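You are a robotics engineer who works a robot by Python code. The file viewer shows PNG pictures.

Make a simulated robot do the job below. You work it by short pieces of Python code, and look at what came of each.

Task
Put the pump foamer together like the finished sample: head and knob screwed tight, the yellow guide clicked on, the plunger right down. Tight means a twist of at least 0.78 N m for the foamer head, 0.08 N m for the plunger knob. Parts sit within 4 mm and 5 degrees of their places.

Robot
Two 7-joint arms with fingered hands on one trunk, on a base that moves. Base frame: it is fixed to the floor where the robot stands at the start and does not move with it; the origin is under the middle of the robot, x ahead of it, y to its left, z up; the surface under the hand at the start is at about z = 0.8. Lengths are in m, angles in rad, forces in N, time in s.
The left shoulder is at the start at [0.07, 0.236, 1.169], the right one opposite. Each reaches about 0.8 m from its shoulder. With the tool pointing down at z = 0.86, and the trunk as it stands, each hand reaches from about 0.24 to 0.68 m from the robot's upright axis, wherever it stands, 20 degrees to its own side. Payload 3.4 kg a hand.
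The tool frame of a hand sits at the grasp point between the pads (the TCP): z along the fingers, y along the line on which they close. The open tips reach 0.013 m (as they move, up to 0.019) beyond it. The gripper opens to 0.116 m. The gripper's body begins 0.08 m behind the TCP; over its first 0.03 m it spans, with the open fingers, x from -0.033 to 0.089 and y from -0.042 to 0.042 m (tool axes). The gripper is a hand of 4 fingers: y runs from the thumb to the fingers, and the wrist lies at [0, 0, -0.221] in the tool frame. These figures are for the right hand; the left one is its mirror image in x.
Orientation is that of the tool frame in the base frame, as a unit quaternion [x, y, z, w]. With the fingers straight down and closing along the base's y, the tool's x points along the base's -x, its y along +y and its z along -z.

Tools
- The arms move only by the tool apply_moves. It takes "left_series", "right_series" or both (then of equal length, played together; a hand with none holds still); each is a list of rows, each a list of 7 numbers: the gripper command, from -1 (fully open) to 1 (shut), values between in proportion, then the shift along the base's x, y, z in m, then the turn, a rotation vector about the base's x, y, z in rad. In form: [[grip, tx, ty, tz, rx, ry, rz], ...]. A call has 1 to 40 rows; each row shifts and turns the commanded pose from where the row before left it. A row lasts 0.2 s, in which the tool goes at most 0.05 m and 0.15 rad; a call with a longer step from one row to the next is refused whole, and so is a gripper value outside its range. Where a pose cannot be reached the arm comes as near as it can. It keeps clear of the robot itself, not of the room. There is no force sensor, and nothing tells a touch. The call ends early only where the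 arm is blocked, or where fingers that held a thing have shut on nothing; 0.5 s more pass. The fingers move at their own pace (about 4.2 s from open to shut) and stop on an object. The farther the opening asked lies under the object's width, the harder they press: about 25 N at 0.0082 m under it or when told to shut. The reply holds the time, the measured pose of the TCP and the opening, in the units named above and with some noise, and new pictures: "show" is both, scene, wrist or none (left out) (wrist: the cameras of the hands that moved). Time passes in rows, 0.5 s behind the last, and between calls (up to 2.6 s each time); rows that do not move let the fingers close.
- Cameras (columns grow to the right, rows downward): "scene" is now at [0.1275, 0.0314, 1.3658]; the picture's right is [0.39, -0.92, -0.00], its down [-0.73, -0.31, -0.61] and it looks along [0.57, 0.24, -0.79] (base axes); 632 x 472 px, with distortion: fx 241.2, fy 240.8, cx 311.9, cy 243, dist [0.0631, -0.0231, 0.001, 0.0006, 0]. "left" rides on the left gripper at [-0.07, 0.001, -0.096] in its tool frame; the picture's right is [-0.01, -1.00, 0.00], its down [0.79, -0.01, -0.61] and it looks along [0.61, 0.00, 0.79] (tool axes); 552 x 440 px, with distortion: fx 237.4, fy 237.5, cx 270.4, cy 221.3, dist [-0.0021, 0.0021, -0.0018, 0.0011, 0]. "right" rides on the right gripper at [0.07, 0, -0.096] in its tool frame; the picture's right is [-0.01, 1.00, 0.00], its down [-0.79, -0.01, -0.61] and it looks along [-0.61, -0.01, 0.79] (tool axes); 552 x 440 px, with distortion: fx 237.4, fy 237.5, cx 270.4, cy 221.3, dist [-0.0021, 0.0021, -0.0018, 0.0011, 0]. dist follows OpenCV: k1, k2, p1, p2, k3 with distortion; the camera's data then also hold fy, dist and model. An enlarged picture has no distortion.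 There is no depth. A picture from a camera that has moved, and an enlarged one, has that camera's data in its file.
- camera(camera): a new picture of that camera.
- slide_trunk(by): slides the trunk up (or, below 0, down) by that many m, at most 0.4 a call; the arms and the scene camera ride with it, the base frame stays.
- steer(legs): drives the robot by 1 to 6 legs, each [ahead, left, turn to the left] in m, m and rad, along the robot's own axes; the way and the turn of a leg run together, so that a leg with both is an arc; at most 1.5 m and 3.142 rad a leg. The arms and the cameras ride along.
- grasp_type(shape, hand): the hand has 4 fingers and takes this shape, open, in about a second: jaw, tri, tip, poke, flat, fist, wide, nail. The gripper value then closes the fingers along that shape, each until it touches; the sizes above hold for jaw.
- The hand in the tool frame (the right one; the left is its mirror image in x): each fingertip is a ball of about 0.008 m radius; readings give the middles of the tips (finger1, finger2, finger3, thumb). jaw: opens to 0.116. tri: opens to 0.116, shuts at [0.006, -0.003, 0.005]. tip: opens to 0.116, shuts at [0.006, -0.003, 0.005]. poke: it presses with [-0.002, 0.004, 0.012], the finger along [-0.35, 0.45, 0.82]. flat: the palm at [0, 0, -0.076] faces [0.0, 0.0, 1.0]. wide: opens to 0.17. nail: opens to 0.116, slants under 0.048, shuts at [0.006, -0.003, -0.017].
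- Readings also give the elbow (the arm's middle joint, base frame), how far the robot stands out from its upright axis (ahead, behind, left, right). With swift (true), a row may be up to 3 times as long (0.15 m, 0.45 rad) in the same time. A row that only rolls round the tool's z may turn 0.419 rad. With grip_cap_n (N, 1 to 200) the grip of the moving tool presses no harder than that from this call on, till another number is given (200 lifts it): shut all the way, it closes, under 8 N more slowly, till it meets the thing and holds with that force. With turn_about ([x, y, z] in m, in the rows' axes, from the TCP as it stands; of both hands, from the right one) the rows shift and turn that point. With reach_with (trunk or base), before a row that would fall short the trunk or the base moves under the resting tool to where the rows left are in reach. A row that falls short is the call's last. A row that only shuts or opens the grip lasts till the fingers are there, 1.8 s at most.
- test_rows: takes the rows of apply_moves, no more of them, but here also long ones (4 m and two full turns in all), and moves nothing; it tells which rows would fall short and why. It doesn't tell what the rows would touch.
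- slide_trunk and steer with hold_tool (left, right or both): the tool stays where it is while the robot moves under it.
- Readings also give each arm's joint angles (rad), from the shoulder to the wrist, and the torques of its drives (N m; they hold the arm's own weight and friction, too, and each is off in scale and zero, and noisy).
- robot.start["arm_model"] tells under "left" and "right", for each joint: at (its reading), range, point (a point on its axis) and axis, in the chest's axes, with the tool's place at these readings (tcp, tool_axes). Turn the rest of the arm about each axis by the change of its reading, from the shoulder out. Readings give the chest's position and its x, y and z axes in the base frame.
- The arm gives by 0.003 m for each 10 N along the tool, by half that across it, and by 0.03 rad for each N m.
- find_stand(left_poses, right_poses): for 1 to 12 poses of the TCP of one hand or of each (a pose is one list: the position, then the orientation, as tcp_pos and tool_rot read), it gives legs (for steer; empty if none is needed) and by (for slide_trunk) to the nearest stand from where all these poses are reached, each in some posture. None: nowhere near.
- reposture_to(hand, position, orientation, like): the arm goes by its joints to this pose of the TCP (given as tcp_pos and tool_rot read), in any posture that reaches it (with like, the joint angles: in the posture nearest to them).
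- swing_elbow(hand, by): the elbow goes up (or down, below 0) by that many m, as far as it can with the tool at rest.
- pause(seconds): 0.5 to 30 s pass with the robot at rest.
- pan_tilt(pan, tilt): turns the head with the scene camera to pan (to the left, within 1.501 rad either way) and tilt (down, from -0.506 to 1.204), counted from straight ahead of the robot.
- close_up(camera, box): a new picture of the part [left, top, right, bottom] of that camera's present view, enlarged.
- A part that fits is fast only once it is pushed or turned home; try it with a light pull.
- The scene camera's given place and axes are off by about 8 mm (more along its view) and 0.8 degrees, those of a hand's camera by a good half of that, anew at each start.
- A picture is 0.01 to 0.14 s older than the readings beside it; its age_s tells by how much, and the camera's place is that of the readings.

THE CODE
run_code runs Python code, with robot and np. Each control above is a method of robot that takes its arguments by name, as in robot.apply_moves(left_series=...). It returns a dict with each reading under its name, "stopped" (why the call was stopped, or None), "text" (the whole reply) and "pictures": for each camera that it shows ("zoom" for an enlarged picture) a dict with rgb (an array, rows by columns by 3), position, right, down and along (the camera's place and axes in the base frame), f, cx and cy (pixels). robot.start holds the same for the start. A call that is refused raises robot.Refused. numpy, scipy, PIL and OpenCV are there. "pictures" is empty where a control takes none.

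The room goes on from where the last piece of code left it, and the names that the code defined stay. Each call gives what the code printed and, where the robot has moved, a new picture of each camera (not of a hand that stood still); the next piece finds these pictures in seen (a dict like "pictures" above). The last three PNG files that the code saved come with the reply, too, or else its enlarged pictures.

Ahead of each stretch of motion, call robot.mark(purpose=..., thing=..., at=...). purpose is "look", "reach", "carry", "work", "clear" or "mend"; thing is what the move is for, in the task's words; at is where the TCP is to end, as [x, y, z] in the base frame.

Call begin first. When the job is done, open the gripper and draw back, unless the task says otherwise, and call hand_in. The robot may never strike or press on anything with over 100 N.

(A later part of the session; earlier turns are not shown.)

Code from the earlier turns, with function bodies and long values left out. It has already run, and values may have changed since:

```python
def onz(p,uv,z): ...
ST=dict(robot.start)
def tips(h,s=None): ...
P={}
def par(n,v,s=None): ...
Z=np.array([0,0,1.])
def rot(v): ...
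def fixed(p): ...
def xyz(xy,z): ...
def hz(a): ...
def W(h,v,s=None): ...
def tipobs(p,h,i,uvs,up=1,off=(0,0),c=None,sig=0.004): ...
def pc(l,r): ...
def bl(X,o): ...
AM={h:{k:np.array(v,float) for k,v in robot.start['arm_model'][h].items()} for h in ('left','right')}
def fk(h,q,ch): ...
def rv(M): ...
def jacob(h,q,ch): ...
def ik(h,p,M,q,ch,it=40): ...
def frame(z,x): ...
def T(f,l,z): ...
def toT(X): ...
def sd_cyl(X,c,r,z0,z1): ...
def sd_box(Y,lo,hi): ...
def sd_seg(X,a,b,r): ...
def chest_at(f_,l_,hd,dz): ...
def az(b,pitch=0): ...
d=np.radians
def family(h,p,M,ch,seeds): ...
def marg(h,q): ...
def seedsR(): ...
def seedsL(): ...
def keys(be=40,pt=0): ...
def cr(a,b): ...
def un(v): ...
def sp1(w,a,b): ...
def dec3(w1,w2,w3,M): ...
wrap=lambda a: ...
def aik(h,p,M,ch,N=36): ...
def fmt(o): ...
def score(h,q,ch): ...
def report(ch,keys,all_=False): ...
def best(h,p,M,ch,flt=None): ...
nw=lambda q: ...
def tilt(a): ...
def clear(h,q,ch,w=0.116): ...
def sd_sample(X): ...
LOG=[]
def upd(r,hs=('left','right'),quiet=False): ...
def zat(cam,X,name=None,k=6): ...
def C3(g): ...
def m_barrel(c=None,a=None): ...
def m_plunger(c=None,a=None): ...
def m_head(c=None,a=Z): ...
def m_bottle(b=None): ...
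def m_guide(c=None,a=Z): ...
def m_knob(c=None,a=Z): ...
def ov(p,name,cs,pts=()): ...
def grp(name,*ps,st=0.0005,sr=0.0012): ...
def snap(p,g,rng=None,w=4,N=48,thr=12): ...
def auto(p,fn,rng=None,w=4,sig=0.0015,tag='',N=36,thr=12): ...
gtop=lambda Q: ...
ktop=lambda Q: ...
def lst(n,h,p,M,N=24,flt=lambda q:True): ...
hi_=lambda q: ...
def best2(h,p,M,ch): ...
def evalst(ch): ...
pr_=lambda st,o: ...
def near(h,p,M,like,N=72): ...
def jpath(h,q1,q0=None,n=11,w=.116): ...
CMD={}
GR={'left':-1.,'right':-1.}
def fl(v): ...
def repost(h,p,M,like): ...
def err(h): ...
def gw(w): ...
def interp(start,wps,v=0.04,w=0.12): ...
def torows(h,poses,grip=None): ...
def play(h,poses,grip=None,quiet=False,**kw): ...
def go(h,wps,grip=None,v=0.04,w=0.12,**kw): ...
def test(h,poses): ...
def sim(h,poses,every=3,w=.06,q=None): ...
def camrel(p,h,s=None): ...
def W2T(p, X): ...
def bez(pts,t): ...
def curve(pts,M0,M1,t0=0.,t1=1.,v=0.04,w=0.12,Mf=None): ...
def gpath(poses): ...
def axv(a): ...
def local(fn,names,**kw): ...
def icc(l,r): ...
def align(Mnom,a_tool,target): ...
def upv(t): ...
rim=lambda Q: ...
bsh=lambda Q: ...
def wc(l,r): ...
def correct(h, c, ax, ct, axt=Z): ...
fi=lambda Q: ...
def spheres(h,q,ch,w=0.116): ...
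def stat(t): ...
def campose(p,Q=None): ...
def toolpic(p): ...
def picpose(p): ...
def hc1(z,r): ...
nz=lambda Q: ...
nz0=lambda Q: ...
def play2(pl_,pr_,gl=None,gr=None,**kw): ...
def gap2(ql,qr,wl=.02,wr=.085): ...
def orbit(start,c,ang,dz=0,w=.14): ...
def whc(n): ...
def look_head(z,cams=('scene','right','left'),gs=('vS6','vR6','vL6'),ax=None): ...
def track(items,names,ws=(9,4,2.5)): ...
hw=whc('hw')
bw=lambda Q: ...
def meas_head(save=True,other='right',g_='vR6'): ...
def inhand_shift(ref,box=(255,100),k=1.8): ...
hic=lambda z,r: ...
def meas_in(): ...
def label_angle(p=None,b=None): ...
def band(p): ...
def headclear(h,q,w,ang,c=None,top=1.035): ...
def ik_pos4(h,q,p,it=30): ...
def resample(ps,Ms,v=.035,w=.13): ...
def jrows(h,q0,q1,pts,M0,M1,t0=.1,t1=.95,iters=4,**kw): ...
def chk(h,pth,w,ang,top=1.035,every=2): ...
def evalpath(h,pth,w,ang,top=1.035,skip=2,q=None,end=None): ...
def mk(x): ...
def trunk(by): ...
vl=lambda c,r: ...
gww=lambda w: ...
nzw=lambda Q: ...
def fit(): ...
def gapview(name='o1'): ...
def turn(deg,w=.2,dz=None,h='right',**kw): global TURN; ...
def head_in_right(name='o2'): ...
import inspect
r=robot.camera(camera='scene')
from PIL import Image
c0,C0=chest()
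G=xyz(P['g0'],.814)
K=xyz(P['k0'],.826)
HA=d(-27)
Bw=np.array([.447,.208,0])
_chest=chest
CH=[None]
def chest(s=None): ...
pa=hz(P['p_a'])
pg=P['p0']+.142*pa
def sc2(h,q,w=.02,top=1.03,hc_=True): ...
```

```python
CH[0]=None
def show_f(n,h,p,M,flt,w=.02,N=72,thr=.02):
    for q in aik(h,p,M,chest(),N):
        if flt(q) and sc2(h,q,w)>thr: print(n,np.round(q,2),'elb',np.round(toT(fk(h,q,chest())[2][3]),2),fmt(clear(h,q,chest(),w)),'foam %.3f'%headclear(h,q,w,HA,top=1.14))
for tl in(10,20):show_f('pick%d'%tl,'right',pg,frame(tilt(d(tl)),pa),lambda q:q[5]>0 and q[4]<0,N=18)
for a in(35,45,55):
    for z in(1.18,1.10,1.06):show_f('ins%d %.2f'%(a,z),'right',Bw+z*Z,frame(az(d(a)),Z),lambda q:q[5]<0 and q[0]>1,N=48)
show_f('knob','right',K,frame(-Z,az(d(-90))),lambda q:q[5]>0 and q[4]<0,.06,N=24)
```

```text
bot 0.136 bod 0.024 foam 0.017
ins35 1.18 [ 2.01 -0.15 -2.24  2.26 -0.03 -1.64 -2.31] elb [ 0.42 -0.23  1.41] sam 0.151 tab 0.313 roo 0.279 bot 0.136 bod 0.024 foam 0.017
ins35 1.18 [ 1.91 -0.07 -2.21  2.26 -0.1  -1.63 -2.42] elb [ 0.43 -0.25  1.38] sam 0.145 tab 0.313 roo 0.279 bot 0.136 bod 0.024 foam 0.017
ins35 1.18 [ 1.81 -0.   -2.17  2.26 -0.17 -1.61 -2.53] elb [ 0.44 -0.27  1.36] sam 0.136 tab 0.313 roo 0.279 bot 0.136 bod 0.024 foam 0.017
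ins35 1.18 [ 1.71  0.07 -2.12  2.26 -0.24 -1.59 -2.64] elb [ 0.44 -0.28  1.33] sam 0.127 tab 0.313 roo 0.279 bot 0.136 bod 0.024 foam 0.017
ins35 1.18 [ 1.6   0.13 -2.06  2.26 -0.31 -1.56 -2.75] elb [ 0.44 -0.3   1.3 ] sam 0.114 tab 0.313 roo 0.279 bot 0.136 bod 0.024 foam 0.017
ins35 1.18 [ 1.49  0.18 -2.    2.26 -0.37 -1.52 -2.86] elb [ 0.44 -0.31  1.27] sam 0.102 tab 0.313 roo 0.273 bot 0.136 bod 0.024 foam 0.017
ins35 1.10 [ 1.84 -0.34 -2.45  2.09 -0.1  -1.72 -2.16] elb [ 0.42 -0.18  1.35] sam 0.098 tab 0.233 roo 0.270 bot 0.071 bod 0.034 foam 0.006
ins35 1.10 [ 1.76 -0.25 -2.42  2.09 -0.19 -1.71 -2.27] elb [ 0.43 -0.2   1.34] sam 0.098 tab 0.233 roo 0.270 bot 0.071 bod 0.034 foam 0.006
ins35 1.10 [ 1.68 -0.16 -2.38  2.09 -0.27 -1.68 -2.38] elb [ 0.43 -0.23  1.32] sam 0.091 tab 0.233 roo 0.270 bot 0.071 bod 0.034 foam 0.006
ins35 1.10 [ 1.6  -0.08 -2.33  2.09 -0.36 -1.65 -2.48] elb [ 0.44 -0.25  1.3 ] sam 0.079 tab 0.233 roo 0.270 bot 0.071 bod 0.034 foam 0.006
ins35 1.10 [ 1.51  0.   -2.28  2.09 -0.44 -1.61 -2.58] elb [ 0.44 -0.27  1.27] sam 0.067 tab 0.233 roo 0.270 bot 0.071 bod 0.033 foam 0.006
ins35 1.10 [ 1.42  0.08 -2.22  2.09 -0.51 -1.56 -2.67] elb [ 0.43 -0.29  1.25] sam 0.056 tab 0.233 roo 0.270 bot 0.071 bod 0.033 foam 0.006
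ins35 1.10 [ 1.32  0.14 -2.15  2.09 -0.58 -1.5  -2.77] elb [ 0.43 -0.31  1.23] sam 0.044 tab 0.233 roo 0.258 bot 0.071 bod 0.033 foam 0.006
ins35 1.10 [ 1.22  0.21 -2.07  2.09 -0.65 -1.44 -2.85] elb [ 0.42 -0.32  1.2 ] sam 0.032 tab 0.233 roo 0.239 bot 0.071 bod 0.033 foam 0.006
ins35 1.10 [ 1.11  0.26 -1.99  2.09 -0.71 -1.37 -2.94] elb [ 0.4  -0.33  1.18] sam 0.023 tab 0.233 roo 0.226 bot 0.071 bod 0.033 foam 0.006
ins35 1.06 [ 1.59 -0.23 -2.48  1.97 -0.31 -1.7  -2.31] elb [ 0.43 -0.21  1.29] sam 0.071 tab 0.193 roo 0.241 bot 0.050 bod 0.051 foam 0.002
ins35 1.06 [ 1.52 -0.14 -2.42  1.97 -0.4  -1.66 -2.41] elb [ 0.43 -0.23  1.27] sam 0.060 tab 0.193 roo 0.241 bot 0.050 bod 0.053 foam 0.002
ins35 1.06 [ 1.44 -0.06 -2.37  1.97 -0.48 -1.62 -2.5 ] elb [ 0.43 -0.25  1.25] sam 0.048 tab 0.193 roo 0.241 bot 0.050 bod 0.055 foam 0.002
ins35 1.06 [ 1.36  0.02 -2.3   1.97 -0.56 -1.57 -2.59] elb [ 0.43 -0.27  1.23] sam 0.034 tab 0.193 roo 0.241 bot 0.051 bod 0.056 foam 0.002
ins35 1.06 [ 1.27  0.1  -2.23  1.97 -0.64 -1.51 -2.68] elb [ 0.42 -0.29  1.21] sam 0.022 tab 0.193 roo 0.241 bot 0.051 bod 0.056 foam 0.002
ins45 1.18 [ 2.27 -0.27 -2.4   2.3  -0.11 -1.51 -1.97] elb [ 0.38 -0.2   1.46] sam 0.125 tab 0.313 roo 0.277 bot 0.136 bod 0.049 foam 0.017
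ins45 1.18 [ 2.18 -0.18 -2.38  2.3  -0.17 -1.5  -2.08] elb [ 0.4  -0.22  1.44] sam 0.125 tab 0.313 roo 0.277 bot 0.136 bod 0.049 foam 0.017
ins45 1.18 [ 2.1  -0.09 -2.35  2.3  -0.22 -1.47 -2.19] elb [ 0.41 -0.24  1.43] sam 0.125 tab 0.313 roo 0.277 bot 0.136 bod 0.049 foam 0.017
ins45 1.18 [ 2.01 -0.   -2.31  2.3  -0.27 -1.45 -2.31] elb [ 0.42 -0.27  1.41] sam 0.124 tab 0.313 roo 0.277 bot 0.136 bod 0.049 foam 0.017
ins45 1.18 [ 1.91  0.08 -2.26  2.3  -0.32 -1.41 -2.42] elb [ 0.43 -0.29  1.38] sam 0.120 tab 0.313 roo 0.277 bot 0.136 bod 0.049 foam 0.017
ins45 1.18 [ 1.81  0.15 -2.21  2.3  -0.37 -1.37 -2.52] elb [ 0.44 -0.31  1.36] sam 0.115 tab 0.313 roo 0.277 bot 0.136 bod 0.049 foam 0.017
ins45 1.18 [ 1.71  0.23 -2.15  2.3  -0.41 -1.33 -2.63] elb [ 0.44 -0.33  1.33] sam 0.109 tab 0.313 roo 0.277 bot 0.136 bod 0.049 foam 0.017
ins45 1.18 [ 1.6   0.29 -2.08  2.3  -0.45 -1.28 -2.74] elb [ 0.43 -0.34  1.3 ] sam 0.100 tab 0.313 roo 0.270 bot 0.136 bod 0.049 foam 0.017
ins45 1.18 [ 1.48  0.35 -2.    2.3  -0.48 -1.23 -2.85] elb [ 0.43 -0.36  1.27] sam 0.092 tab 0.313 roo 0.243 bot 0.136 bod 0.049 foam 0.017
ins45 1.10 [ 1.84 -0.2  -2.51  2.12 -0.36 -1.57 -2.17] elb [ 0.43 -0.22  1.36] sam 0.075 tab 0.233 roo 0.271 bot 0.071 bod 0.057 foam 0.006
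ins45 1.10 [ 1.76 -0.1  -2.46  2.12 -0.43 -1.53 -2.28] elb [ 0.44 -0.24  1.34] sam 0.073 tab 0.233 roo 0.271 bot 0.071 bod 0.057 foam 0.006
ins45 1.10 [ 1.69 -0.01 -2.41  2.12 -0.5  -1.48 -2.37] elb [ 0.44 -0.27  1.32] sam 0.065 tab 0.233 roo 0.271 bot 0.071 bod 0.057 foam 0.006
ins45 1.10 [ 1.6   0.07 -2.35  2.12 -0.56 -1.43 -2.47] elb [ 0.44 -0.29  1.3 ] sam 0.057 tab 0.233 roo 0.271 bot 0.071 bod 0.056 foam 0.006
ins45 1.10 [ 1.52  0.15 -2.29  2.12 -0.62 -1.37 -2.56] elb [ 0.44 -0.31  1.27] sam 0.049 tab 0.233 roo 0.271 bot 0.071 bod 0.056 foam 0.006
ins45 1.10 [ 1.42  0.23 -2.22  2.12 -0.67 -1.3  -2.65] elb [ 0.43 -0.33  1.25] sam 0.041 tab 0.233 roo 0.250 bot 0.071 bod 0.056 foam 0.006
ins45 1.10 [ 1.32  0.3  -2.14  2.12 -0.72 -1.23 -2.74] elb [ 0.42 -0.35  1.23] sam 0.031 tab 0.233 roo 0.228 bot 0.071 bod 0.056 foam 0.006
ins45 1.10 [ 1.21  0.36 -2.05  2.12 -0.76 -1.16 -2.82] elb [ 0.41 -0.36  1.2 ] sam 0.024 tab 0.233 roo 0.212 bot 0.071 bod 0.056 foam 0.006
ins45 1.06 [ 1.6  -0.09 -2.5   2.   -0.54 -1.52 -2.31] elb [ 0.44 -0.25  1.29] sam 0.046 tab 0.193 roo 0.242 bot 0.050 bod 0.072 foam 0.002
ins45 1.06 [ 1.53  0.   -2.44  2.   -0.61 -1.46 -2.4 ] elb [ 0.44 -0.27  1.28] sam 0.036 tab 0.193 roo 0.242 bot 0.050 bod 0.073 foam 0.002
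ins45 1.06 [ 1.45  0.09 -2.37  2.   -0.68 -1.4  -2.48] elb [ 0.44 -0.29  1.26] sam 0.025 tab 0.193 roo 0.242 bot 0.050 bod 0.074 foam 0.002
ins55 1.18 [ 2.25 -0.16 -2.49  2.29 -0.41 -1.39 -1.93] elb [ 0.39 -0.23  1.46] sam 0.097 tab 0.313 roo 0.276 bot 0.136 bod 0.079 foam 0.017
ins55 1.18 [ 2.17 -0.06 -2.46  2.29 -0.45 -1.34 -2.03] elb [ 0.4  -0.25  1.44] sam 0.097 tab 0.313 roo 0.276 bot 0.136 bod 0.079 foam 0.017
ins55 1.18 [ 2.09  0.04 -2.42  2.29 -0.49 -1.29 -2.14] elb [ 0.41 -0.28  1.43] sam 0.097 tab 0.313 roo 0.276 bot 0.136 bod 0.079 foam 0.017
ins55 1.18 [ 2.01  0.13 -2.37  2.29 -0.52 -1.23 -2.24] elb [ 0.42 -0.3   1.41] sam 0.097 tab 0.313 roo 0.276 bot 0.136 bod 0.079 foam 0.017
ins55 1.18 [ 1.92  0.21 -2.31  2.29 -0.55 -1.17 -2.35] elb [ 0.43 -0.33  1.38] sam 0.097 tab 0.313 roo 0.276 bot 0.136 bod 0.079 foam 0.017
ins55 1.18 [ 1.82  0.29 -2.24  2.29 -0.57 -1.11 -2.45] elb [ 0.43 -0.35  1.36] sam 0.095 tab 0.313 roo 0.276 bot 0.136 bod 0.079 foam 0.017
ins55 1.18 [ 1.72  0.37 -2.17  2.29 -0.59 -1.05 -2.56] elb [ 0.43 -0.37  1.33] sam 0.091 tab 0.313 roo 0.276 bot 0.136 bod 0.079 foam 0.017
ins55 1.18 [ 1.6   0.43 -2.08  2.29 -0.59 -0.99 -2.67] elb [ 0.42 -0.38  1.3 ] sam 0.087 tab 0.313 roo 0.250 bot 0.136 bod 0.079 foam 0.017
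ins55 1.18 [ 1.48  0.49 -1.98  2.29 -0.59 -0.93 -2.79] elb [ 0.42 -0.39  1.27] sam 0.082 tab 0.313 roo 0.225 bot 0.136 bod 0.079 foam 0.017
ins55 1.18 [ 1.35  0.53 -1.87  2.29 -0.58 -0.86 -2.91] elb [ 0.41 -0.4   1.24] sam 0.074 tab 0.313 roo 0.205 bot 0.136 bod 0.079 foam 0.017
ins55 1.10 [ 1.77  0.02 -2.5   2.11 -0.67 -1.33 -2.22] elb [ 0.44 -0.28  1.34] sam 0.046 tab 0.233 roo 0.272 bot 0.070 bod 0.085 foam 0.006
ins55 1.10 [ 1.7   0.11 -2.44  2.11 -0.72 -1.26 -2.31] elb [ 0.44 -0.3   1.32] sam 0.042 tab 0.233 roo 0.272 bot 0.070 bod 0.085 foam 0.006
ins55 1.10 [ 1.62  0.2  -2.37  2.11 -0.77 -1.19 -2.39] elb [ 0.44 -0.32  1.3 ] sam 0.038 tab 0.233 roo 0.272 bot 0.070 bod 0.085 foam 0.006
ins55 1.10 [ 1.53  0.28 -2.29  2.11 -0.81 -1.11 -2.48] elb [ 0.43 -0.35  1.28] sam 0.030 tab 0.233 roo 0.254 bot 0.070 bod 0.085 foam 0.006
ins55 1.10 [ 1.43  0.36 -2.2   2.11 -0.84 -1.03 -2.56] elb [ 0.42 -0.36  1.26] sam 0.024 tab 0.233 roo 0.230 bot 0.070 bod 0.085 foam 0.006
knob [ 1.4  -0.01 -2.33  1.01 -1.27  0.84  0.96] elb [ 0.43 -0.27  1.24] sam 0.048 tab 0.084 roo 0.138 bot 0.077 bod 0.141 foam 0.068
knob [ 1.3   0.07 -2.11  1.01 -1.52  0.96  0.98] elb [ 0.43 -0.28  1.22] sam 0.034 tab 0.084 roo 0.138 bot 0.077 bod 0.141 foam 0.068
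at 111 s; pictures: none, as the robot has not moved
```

```python
p,M=CMD['right'];Mu=rot([0,0,d(6.5)])@M
Mp=frame(tilt(d(18)),pa);ppg=pg-.065*Mp[:,2]
pth1=[(p,Mu),(p+.01*Z,Mu),(p+.032*Z,Mu)]
pth2=curve([p+.032*Z,p+.11*Z,T(.6,-.05,1.09),T(.63,-.40,1.02),ppg],Mu,Mp,.12,.9,v=.04)
q=chk('right',pth1+pth2,.1,HA,top=1.0)
print(len(pth2))
```

```text
0  [0.49  0.074 1.009] [ 1.75 -0.23 -2.01  1.33 -1.26  1.16  1.88] sam 0.137 tab 0.267 roo 0.196 bot 0.074 bod 0.126 foamer -0.006
2  [0.49  0.074 1.041] [ 1.81 -0.2  -1.96  1.36 -1.23  1.21  1.88] sam 0.159 tab 0.299 roo 0.219 bot 0.106 bod 0.122 foamer 0.012
4  [0.51  0.042 1.08 ] [ 1.89 -0.08 -1.92  1.44 -1.21  1.26  1.81] sam 0.160 tab 0.338 roo 0.210 bot 0.145 bod 0.130 foamer 0.035
6  [ 0.544 -0.029  1.081] [ 1.93  0.13 -1.97  1.6  -1.29  1.22  1.67] sam 0.107 tab 0.339 roo 0.176 bot 0.162 bod 0.147 foamer 0.051
8  [ 0.571 -0.102  1.069] [ 1.95  0.34 -2.06  1.73 -1.4   1.16  1.53] sam 0.083 tab 0.326 roo 0.149 bot 0.187 bod 0.169 foamer 0.100
10  [ 0.593 -0.176  1.05 ] [ 1.95  0.53 -2.15  1.8  -1.51  1.08  1.36] sam 0.077 tab 0.306 roo 0.127 bot 0.222 bod 0.192 foamer 0.159
12  [ 0.613 -0.248  1.025] [ 1.94  0.71 -2.24  1.8  -1.62  0.99  1.17] sam 0.089 tab 0.280 roo 0.109 bot 0.270 bod 0.214 foamer 0.223
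14  [ 0.63  -0.318  0.992] [ 1.89  0.84 -2.31  1.73 -1.68  0.87  0.95] sam 0.113 tab 0.247 roo 0.093 bot 0.320 bod 0.229 foamer 0.278
16  [ 0.648 -0.379  0.947] [ 1.77  0.89 -2.34  1.56 -1.66  0.71  0.72] sam 0.144 tab 0.200 roo 0.076 bot 0.362 bod 0.236 foamer 0.332
18  [ 0.662 -0.403  0.896] [ 1.6   0.82 -2.31  1.34 -1.57  0.6   0.58] sam 0.152 tab 0.149 roo 0.062 bot 0.378 bod 0.229 foamer 0.357
16
at 111 s; pictures: none, as the robot has not moved
```

```python
robot.mark(purpose='clear',thing='foamer head',at=fl(pth1[-1][0]))
play('right',pth1)
robot.mark(purpose='reach',thing='plunger',at=fl(pg))
play('right',pth2,[GR['right']]*2+[gw(.034)])
a=zat('right',pg,'a',k=2.5);b=zat('scene',P['p0']+.09*pa,'b',k=6)
ov(a,'o1',m_plunger());ov(b,'o2',m_plunger())
```

```text
! right joints allow a turn about the tool's z of [1.222, -4.887]
t 111.9 right p [0.4479 0.2113 1.0404] T [0.4895 0.0754 1.0404] z [-0.003 -0.003 -1.   ] x [-0.152 -0.988  0.003] w 0.1007 
   q [1.808, -0.213, -1.955, 1.356, -1.23, 1.213, 1.885] elbT [ 0.424 -0.209  1.358] tau [12.17, 2.24, 5.05, -1.64, -0.02, 0.09, -0.11]
  err right [-0.0006  0.0017 -0.0004] [-0.0026  0.003   0.003 ] chest z 1.3085
  clr sam 0.160 tab 0.298 roo 0.217 bot 0.105 bod 0.121
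! right joints allow a turn about the tool's z of [2.443, -3.491]
t 116.3 right p [ 0.7482 -0.1978  0.8938] T [ 0.6612 -0.4022  0.8938] z [ 0.296  0.09  -0.951] x [ 0.286 -0.958 -0.001] w 0.0335 
   q [1.496, 0.878, -2.133, 1.363, -1.695, 0.679, 0.595] elbT [ 0.353 -0.487  1.281] tau [12.87, 0.7, 4.69, -0.11, -0.22, -0.25, -0.06]
  err right [-0.0011  0.0001 -0.0019] [ 0.0027  0.0004 -0.0018] chest z 1.31
  clr sam 0.149 tab 0.149 roo 0.070 bot 0.377 bod 0.233
at 116 s; pictures: scene, right, left, b.png, o1.png, o2.png
```

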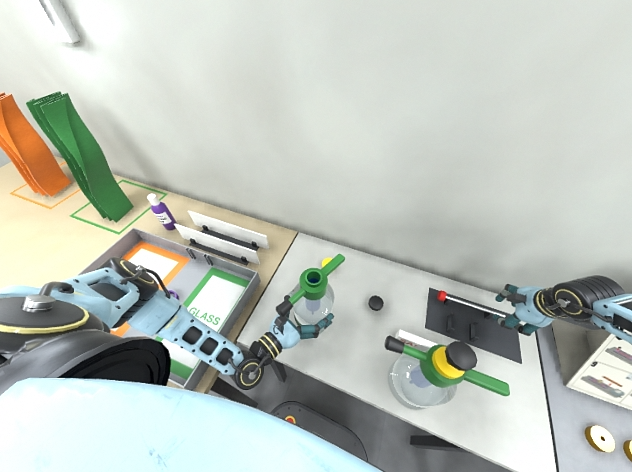

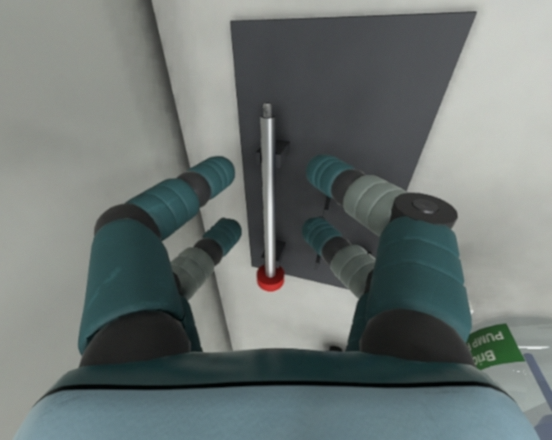

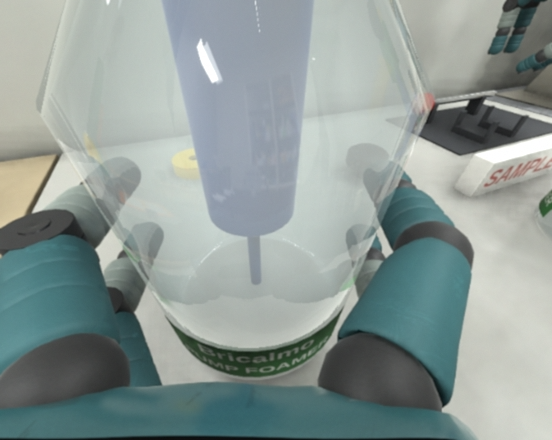

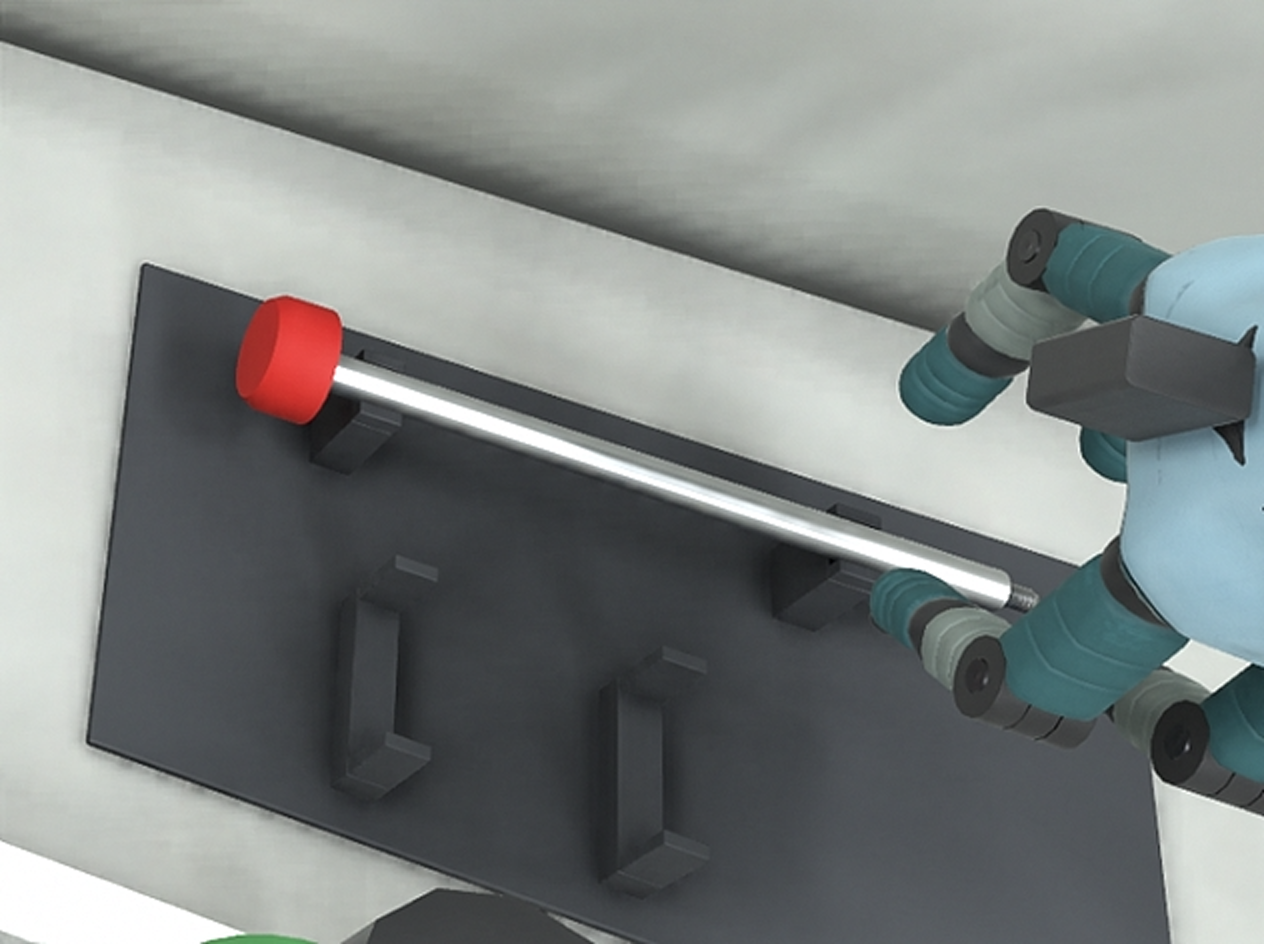

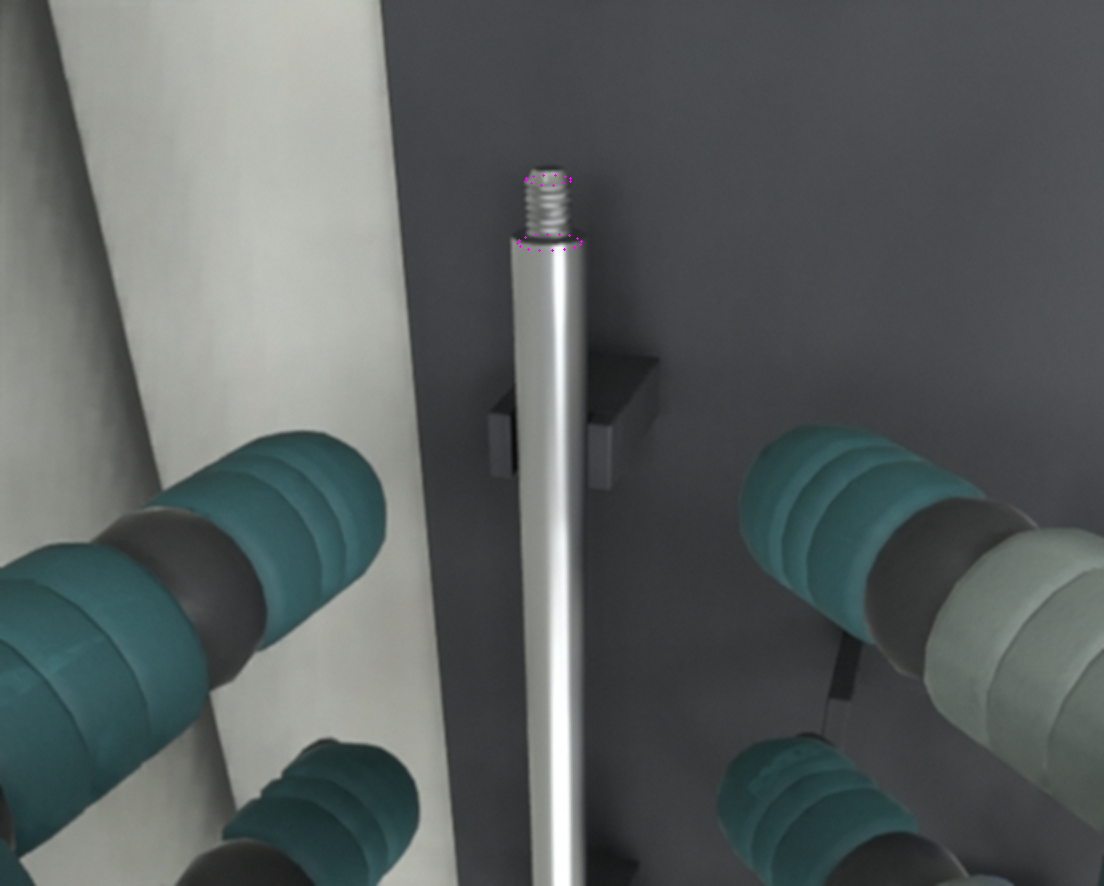

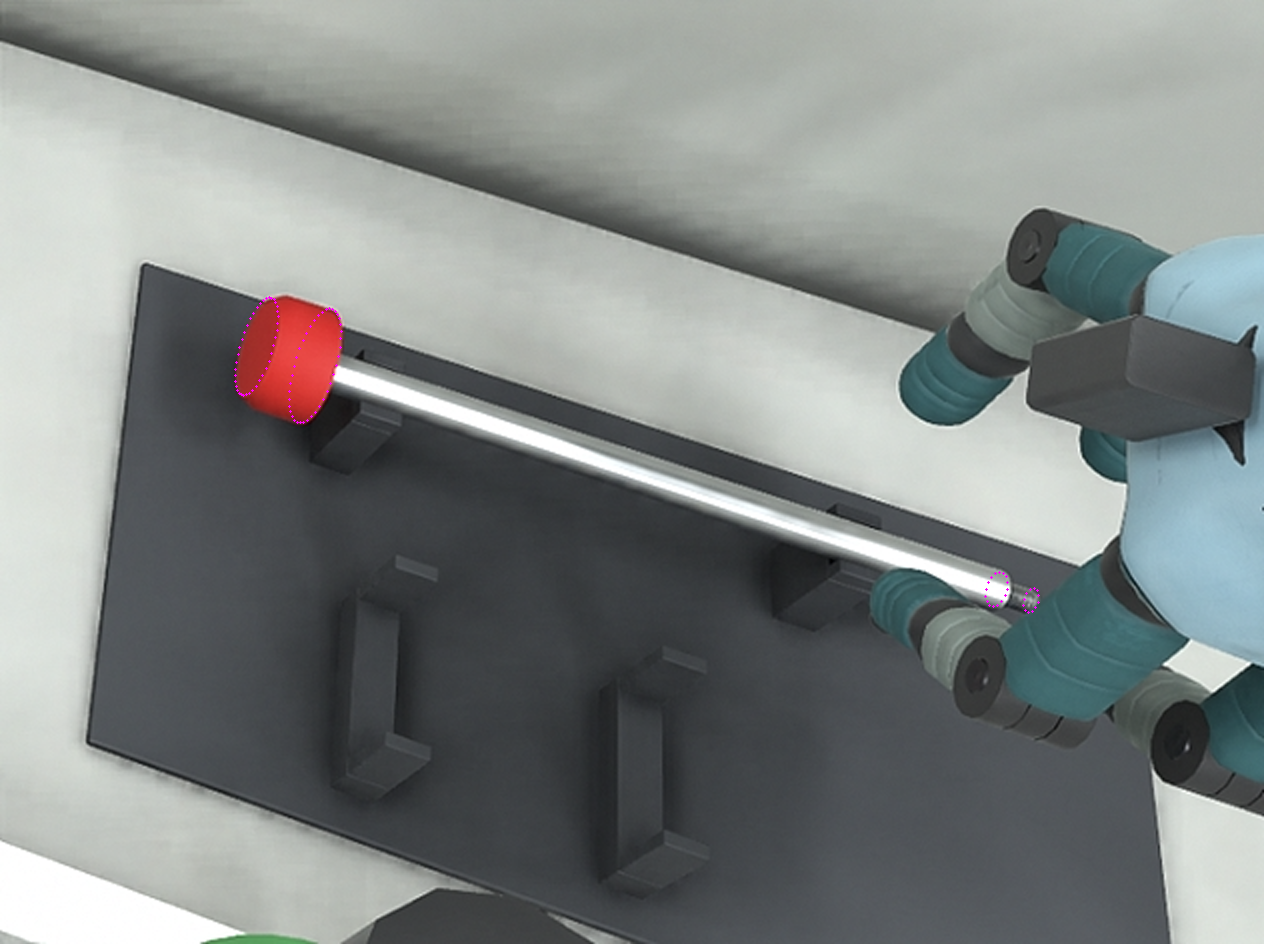

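```python
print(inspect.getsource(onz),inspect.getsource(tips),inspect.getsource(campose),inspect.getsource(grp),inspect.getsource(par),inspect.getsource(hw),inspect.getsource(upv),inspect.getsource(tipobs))
for uv in((490,412),(490,475),(612,425),(612,488)):
    X=onz(fixed(a),np.array(uv)/2,.836);print(uv,np.round((np.ravel(X)-P['p0'])@np.array([pa,np.cross(Z,pa)]).T,4))
print(ST['right_fingertips'],ST['right_width'])
seenw=set()
for L in LOG:
    for h in('left','right'):
        if h+'_width' in L and round(L[h+'_width'],2) not in seenw:
            seenw.add(round(L[h+'_width'],2));print(h,L[h+'_shape'],L[h+'_width'],L[h+'_fingertips'])
s=zat('scene',P['hw_c']+.0*Z,k=6);s['grp']='vS6'
e=track([(s,hw('h_top','h_ri'),None,.001),(s,hw(None,'h_R'),[(-130,-20)],.002)],['hw_c']);print(e,P['hw_c'])
ov(s,'o1',m_head(P['hw_c'])+m_guide())
```

```text
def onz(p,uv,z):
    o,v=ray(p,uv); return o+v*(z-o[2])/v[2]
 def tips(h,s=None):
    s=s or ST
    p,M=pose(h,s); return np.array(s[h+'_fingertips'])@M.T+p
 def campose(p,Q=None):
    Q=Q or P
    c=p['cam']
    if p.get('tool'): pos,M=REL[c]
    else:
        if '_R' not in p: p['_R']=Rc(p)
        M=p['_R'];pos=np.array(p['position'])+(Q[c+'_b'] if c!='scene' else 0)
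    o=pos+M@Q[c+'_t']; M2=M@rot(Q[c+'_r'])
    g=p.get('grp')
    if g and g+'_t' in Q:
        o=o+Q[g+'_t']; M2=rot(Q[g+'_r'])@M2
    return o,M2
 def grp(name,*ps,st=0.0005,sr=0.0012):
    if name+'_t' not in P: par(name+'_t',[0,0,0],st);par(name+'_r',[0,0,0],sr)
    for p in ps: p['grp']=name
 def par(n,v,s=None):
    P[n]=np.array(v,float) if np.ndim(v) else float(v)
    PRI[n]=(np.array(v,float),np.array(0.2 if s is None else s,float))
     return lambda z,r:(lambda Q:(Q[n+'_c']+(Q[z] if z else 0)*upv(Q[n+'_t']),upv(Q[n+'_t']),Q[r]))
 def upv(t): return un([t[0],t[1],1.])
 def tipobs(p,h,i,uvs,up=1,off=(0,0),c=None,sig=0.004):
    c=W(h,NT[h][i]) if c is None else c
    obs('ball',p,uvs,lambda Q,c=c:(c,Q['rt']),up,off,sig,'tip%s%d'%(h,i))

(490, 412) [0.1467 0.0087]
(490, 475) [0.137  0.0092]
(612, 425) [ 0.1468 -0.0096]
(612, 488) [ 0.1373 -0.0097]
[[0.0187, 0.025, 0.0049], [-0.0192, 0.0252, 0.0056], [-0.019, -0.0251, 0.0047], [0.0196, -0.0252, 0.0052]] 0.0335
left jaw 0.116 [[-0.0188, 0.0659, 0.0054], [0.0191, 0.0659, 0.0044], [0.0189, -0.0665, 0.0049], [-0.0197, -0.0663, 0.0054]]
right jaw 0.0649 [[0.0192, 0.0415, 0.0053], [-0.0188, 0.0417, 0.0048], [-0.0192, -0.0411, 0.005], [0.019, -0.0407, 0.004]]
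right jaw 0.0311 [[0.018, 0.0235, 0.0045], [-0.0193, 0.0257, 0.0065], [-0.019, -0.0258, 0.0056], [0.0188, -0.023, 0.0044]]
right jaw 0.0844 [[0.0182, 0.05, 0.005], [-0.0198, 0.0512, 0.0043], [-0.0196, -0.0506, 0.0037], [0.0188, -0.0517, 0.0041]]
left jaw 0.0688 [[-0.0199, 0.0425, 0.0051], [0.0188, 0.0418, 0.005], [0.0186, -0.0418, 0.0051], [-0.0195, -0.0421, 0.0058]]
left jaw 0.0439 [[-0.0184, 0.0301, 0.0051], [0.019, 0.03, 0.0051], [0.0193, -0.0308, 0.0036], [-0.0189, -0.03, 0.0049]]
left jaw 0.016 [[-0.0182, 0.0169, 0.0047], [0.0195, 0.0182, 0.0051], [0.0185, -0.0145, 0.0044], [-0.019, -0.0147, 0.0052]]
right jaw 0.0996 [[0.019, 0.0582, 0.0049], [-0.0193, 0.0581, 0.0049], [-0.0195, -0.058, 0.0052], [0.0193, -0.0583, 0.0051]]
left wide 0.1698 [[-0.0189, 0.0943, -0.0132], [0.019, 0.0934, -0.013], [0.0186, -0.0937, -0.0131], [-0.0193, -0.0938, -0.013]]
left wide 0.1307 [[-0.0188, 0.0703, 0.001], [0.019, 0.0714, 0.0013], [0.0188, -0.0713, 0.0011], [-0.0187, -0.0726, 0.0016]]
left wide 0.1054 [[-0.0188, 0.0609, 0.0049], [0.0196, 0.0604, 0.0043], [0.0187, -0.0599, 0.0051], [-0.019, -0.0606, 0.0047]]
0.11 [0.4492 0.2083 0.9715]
at 116 s; pictures: o1.png
```

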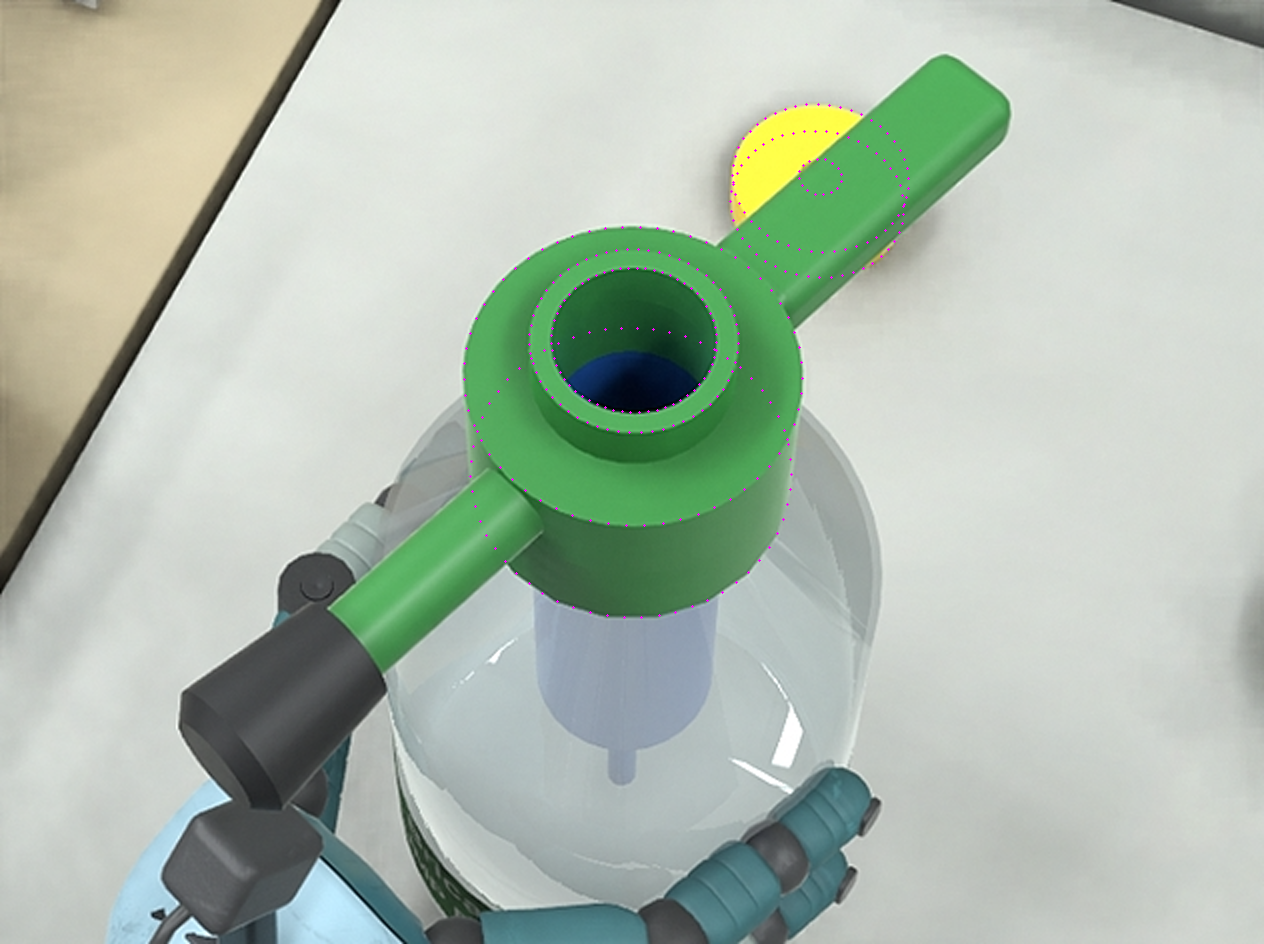

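```python
Bw=np.array([.4485,.2078,0])
c=W2T(a,pg);print(c,W2T(a,P['p0']))
p,M=CMD['right'];pt=p+M@(c-np.array([0,0,.005]));print(pt,pg-.005*M[:,2])
pt=.5*(pt+pg-.005*M[:,2]+np.array([.0005,0,.001]))
go('right',[(pt-.012*M[:,2],M,.025),(pt,M,.012)])
a=zat('right',pg,'a',k=3);b=zat('scene',P['p0']+.12*pa,'b',k=6)
print(W2T(a,pg))
ov(a,'o1',m_plunger()+[np.array([W('right',[x,0,.005]) for x in np.linspace(-.14,.04,19)])]);ov(b,'o2',m_plunger()+[np.array([W('right',[x,0,.005]) for x in np.linspace(-.14,.04,19)])])
```

```text
[ 0.0004 -0.0016  0.0643] [-0.1416 -0.0014  0.0646]
[ 0.7684 -0.1927  0.8398] [ 0.7671 -0.1927  0.8387]
! right joints allow a turn about the tool's z of [2.618, -3.316]
t 118.2 right p [ 0.7674 -0.1942  0.8376] T [ 0.6806 -0.4042  0.8376] z [ 0.296  0.09  -0.951] x [ 0.286 -0.958 -0.001] w 0.0335 
   q [1.309, 0.716, -2.073, 1.058, -1.569, 0.592, 0.438] elbT [ 0.376 -0.452  1.236] tau [12.89, 1.53, 3.94, -0.95, -0.14, -0.18, -0.12]
  err right [-0.0006 -0.0015 -0.0021] [ 0.0027  0.0004 -0.0018] chest z 1.31
  clr sam 0.125 tab 0.094 roo 0.068 bot 0.382 bod 0.212
[-0.0016 -0.0007  0.0042]
at 118 s; pictures: scene, right, b.png, o1.png, o2.png
```

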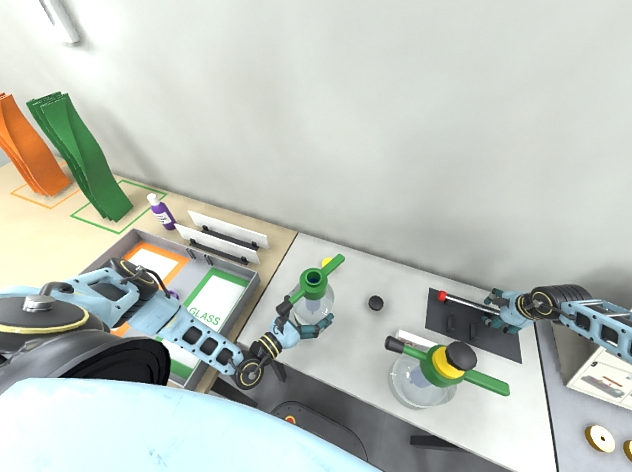

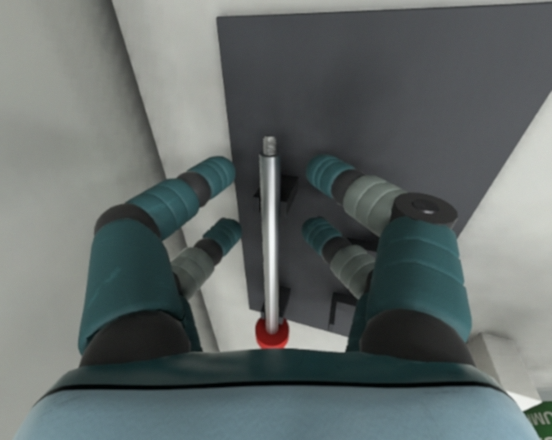

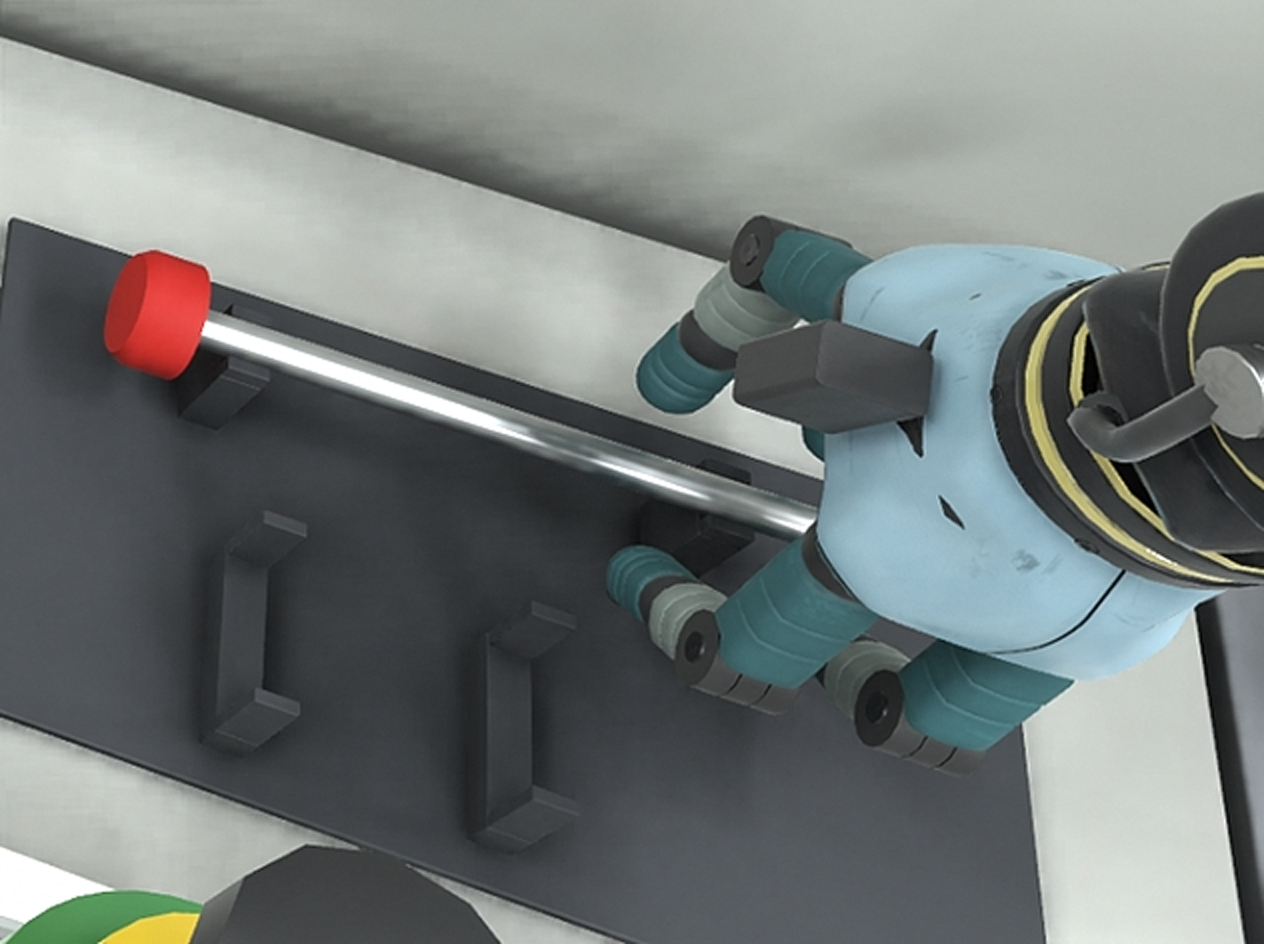

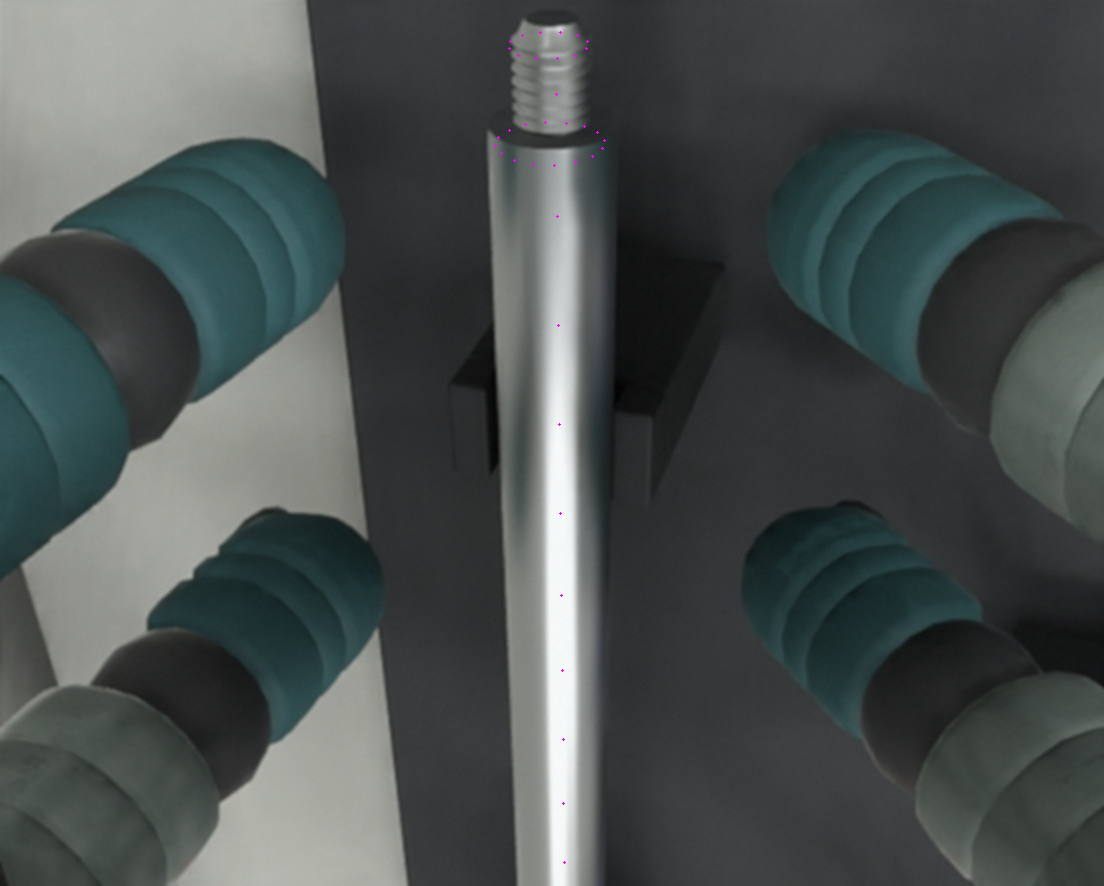

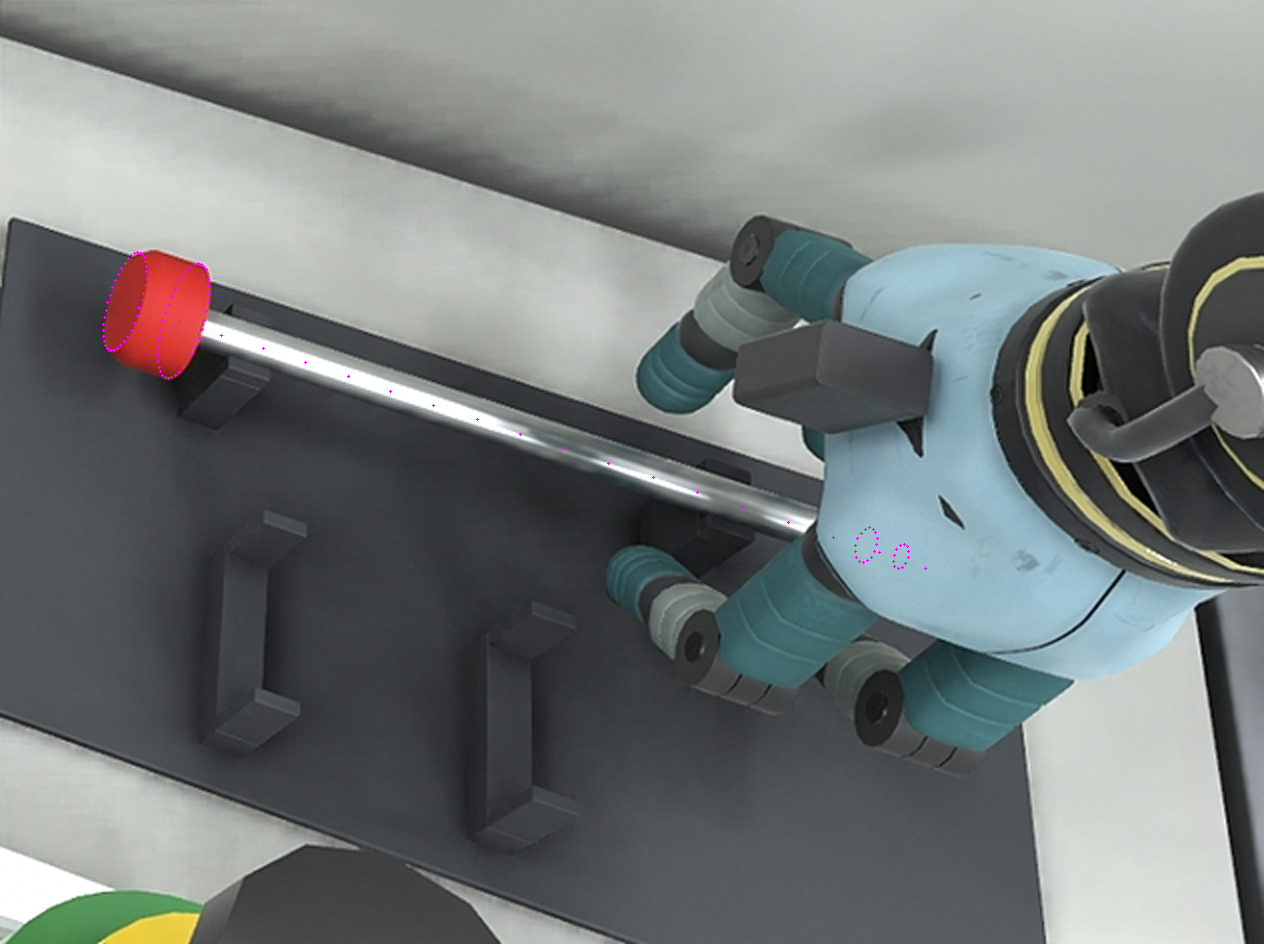

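```python
play('right',[CMD['right']]*2,1.,grip_cap_n=7.5)
print(ST['right_fingertips'])
a=zat('right',pg,'a',k=3)
```

```text
! right joints allow a turn about the tool's z of [2.618, -3.316]
t 120.7 right p [ 0.7671 -0.1935  0.839 ] T [ 0.6805 -0.4034  0.839 ] z [ 0.294  0.091 -0.951] x [ 0.287 -0.958 -0.003] w 0.0062 
   q [1.309, 0.716, -2.073, 1.061, -1.574, 0.59, 0.445] elbT [ 0.376 -0.452  1.236] tau [12.38, 2.3, 2.7, 0.56, 0.03, 0.16, -0.1]
  err right [-0.0009 -0.0008 -0.0007] [ 0.0039  0.002  -0.0016] chest z 1.3092
  clr sam 0.123 tab 0.092 roo 0.070 bot 0.380 bod 0.212
[[0.0191, 0.0113, 0.0045], [-0.0186, 0.0107, 0.0039], [-0.0186, -0.0104, 0.0052], [0.0185, -0.0099, 0.0033]]
at 121 s; pictures: scene, right, a.png
```

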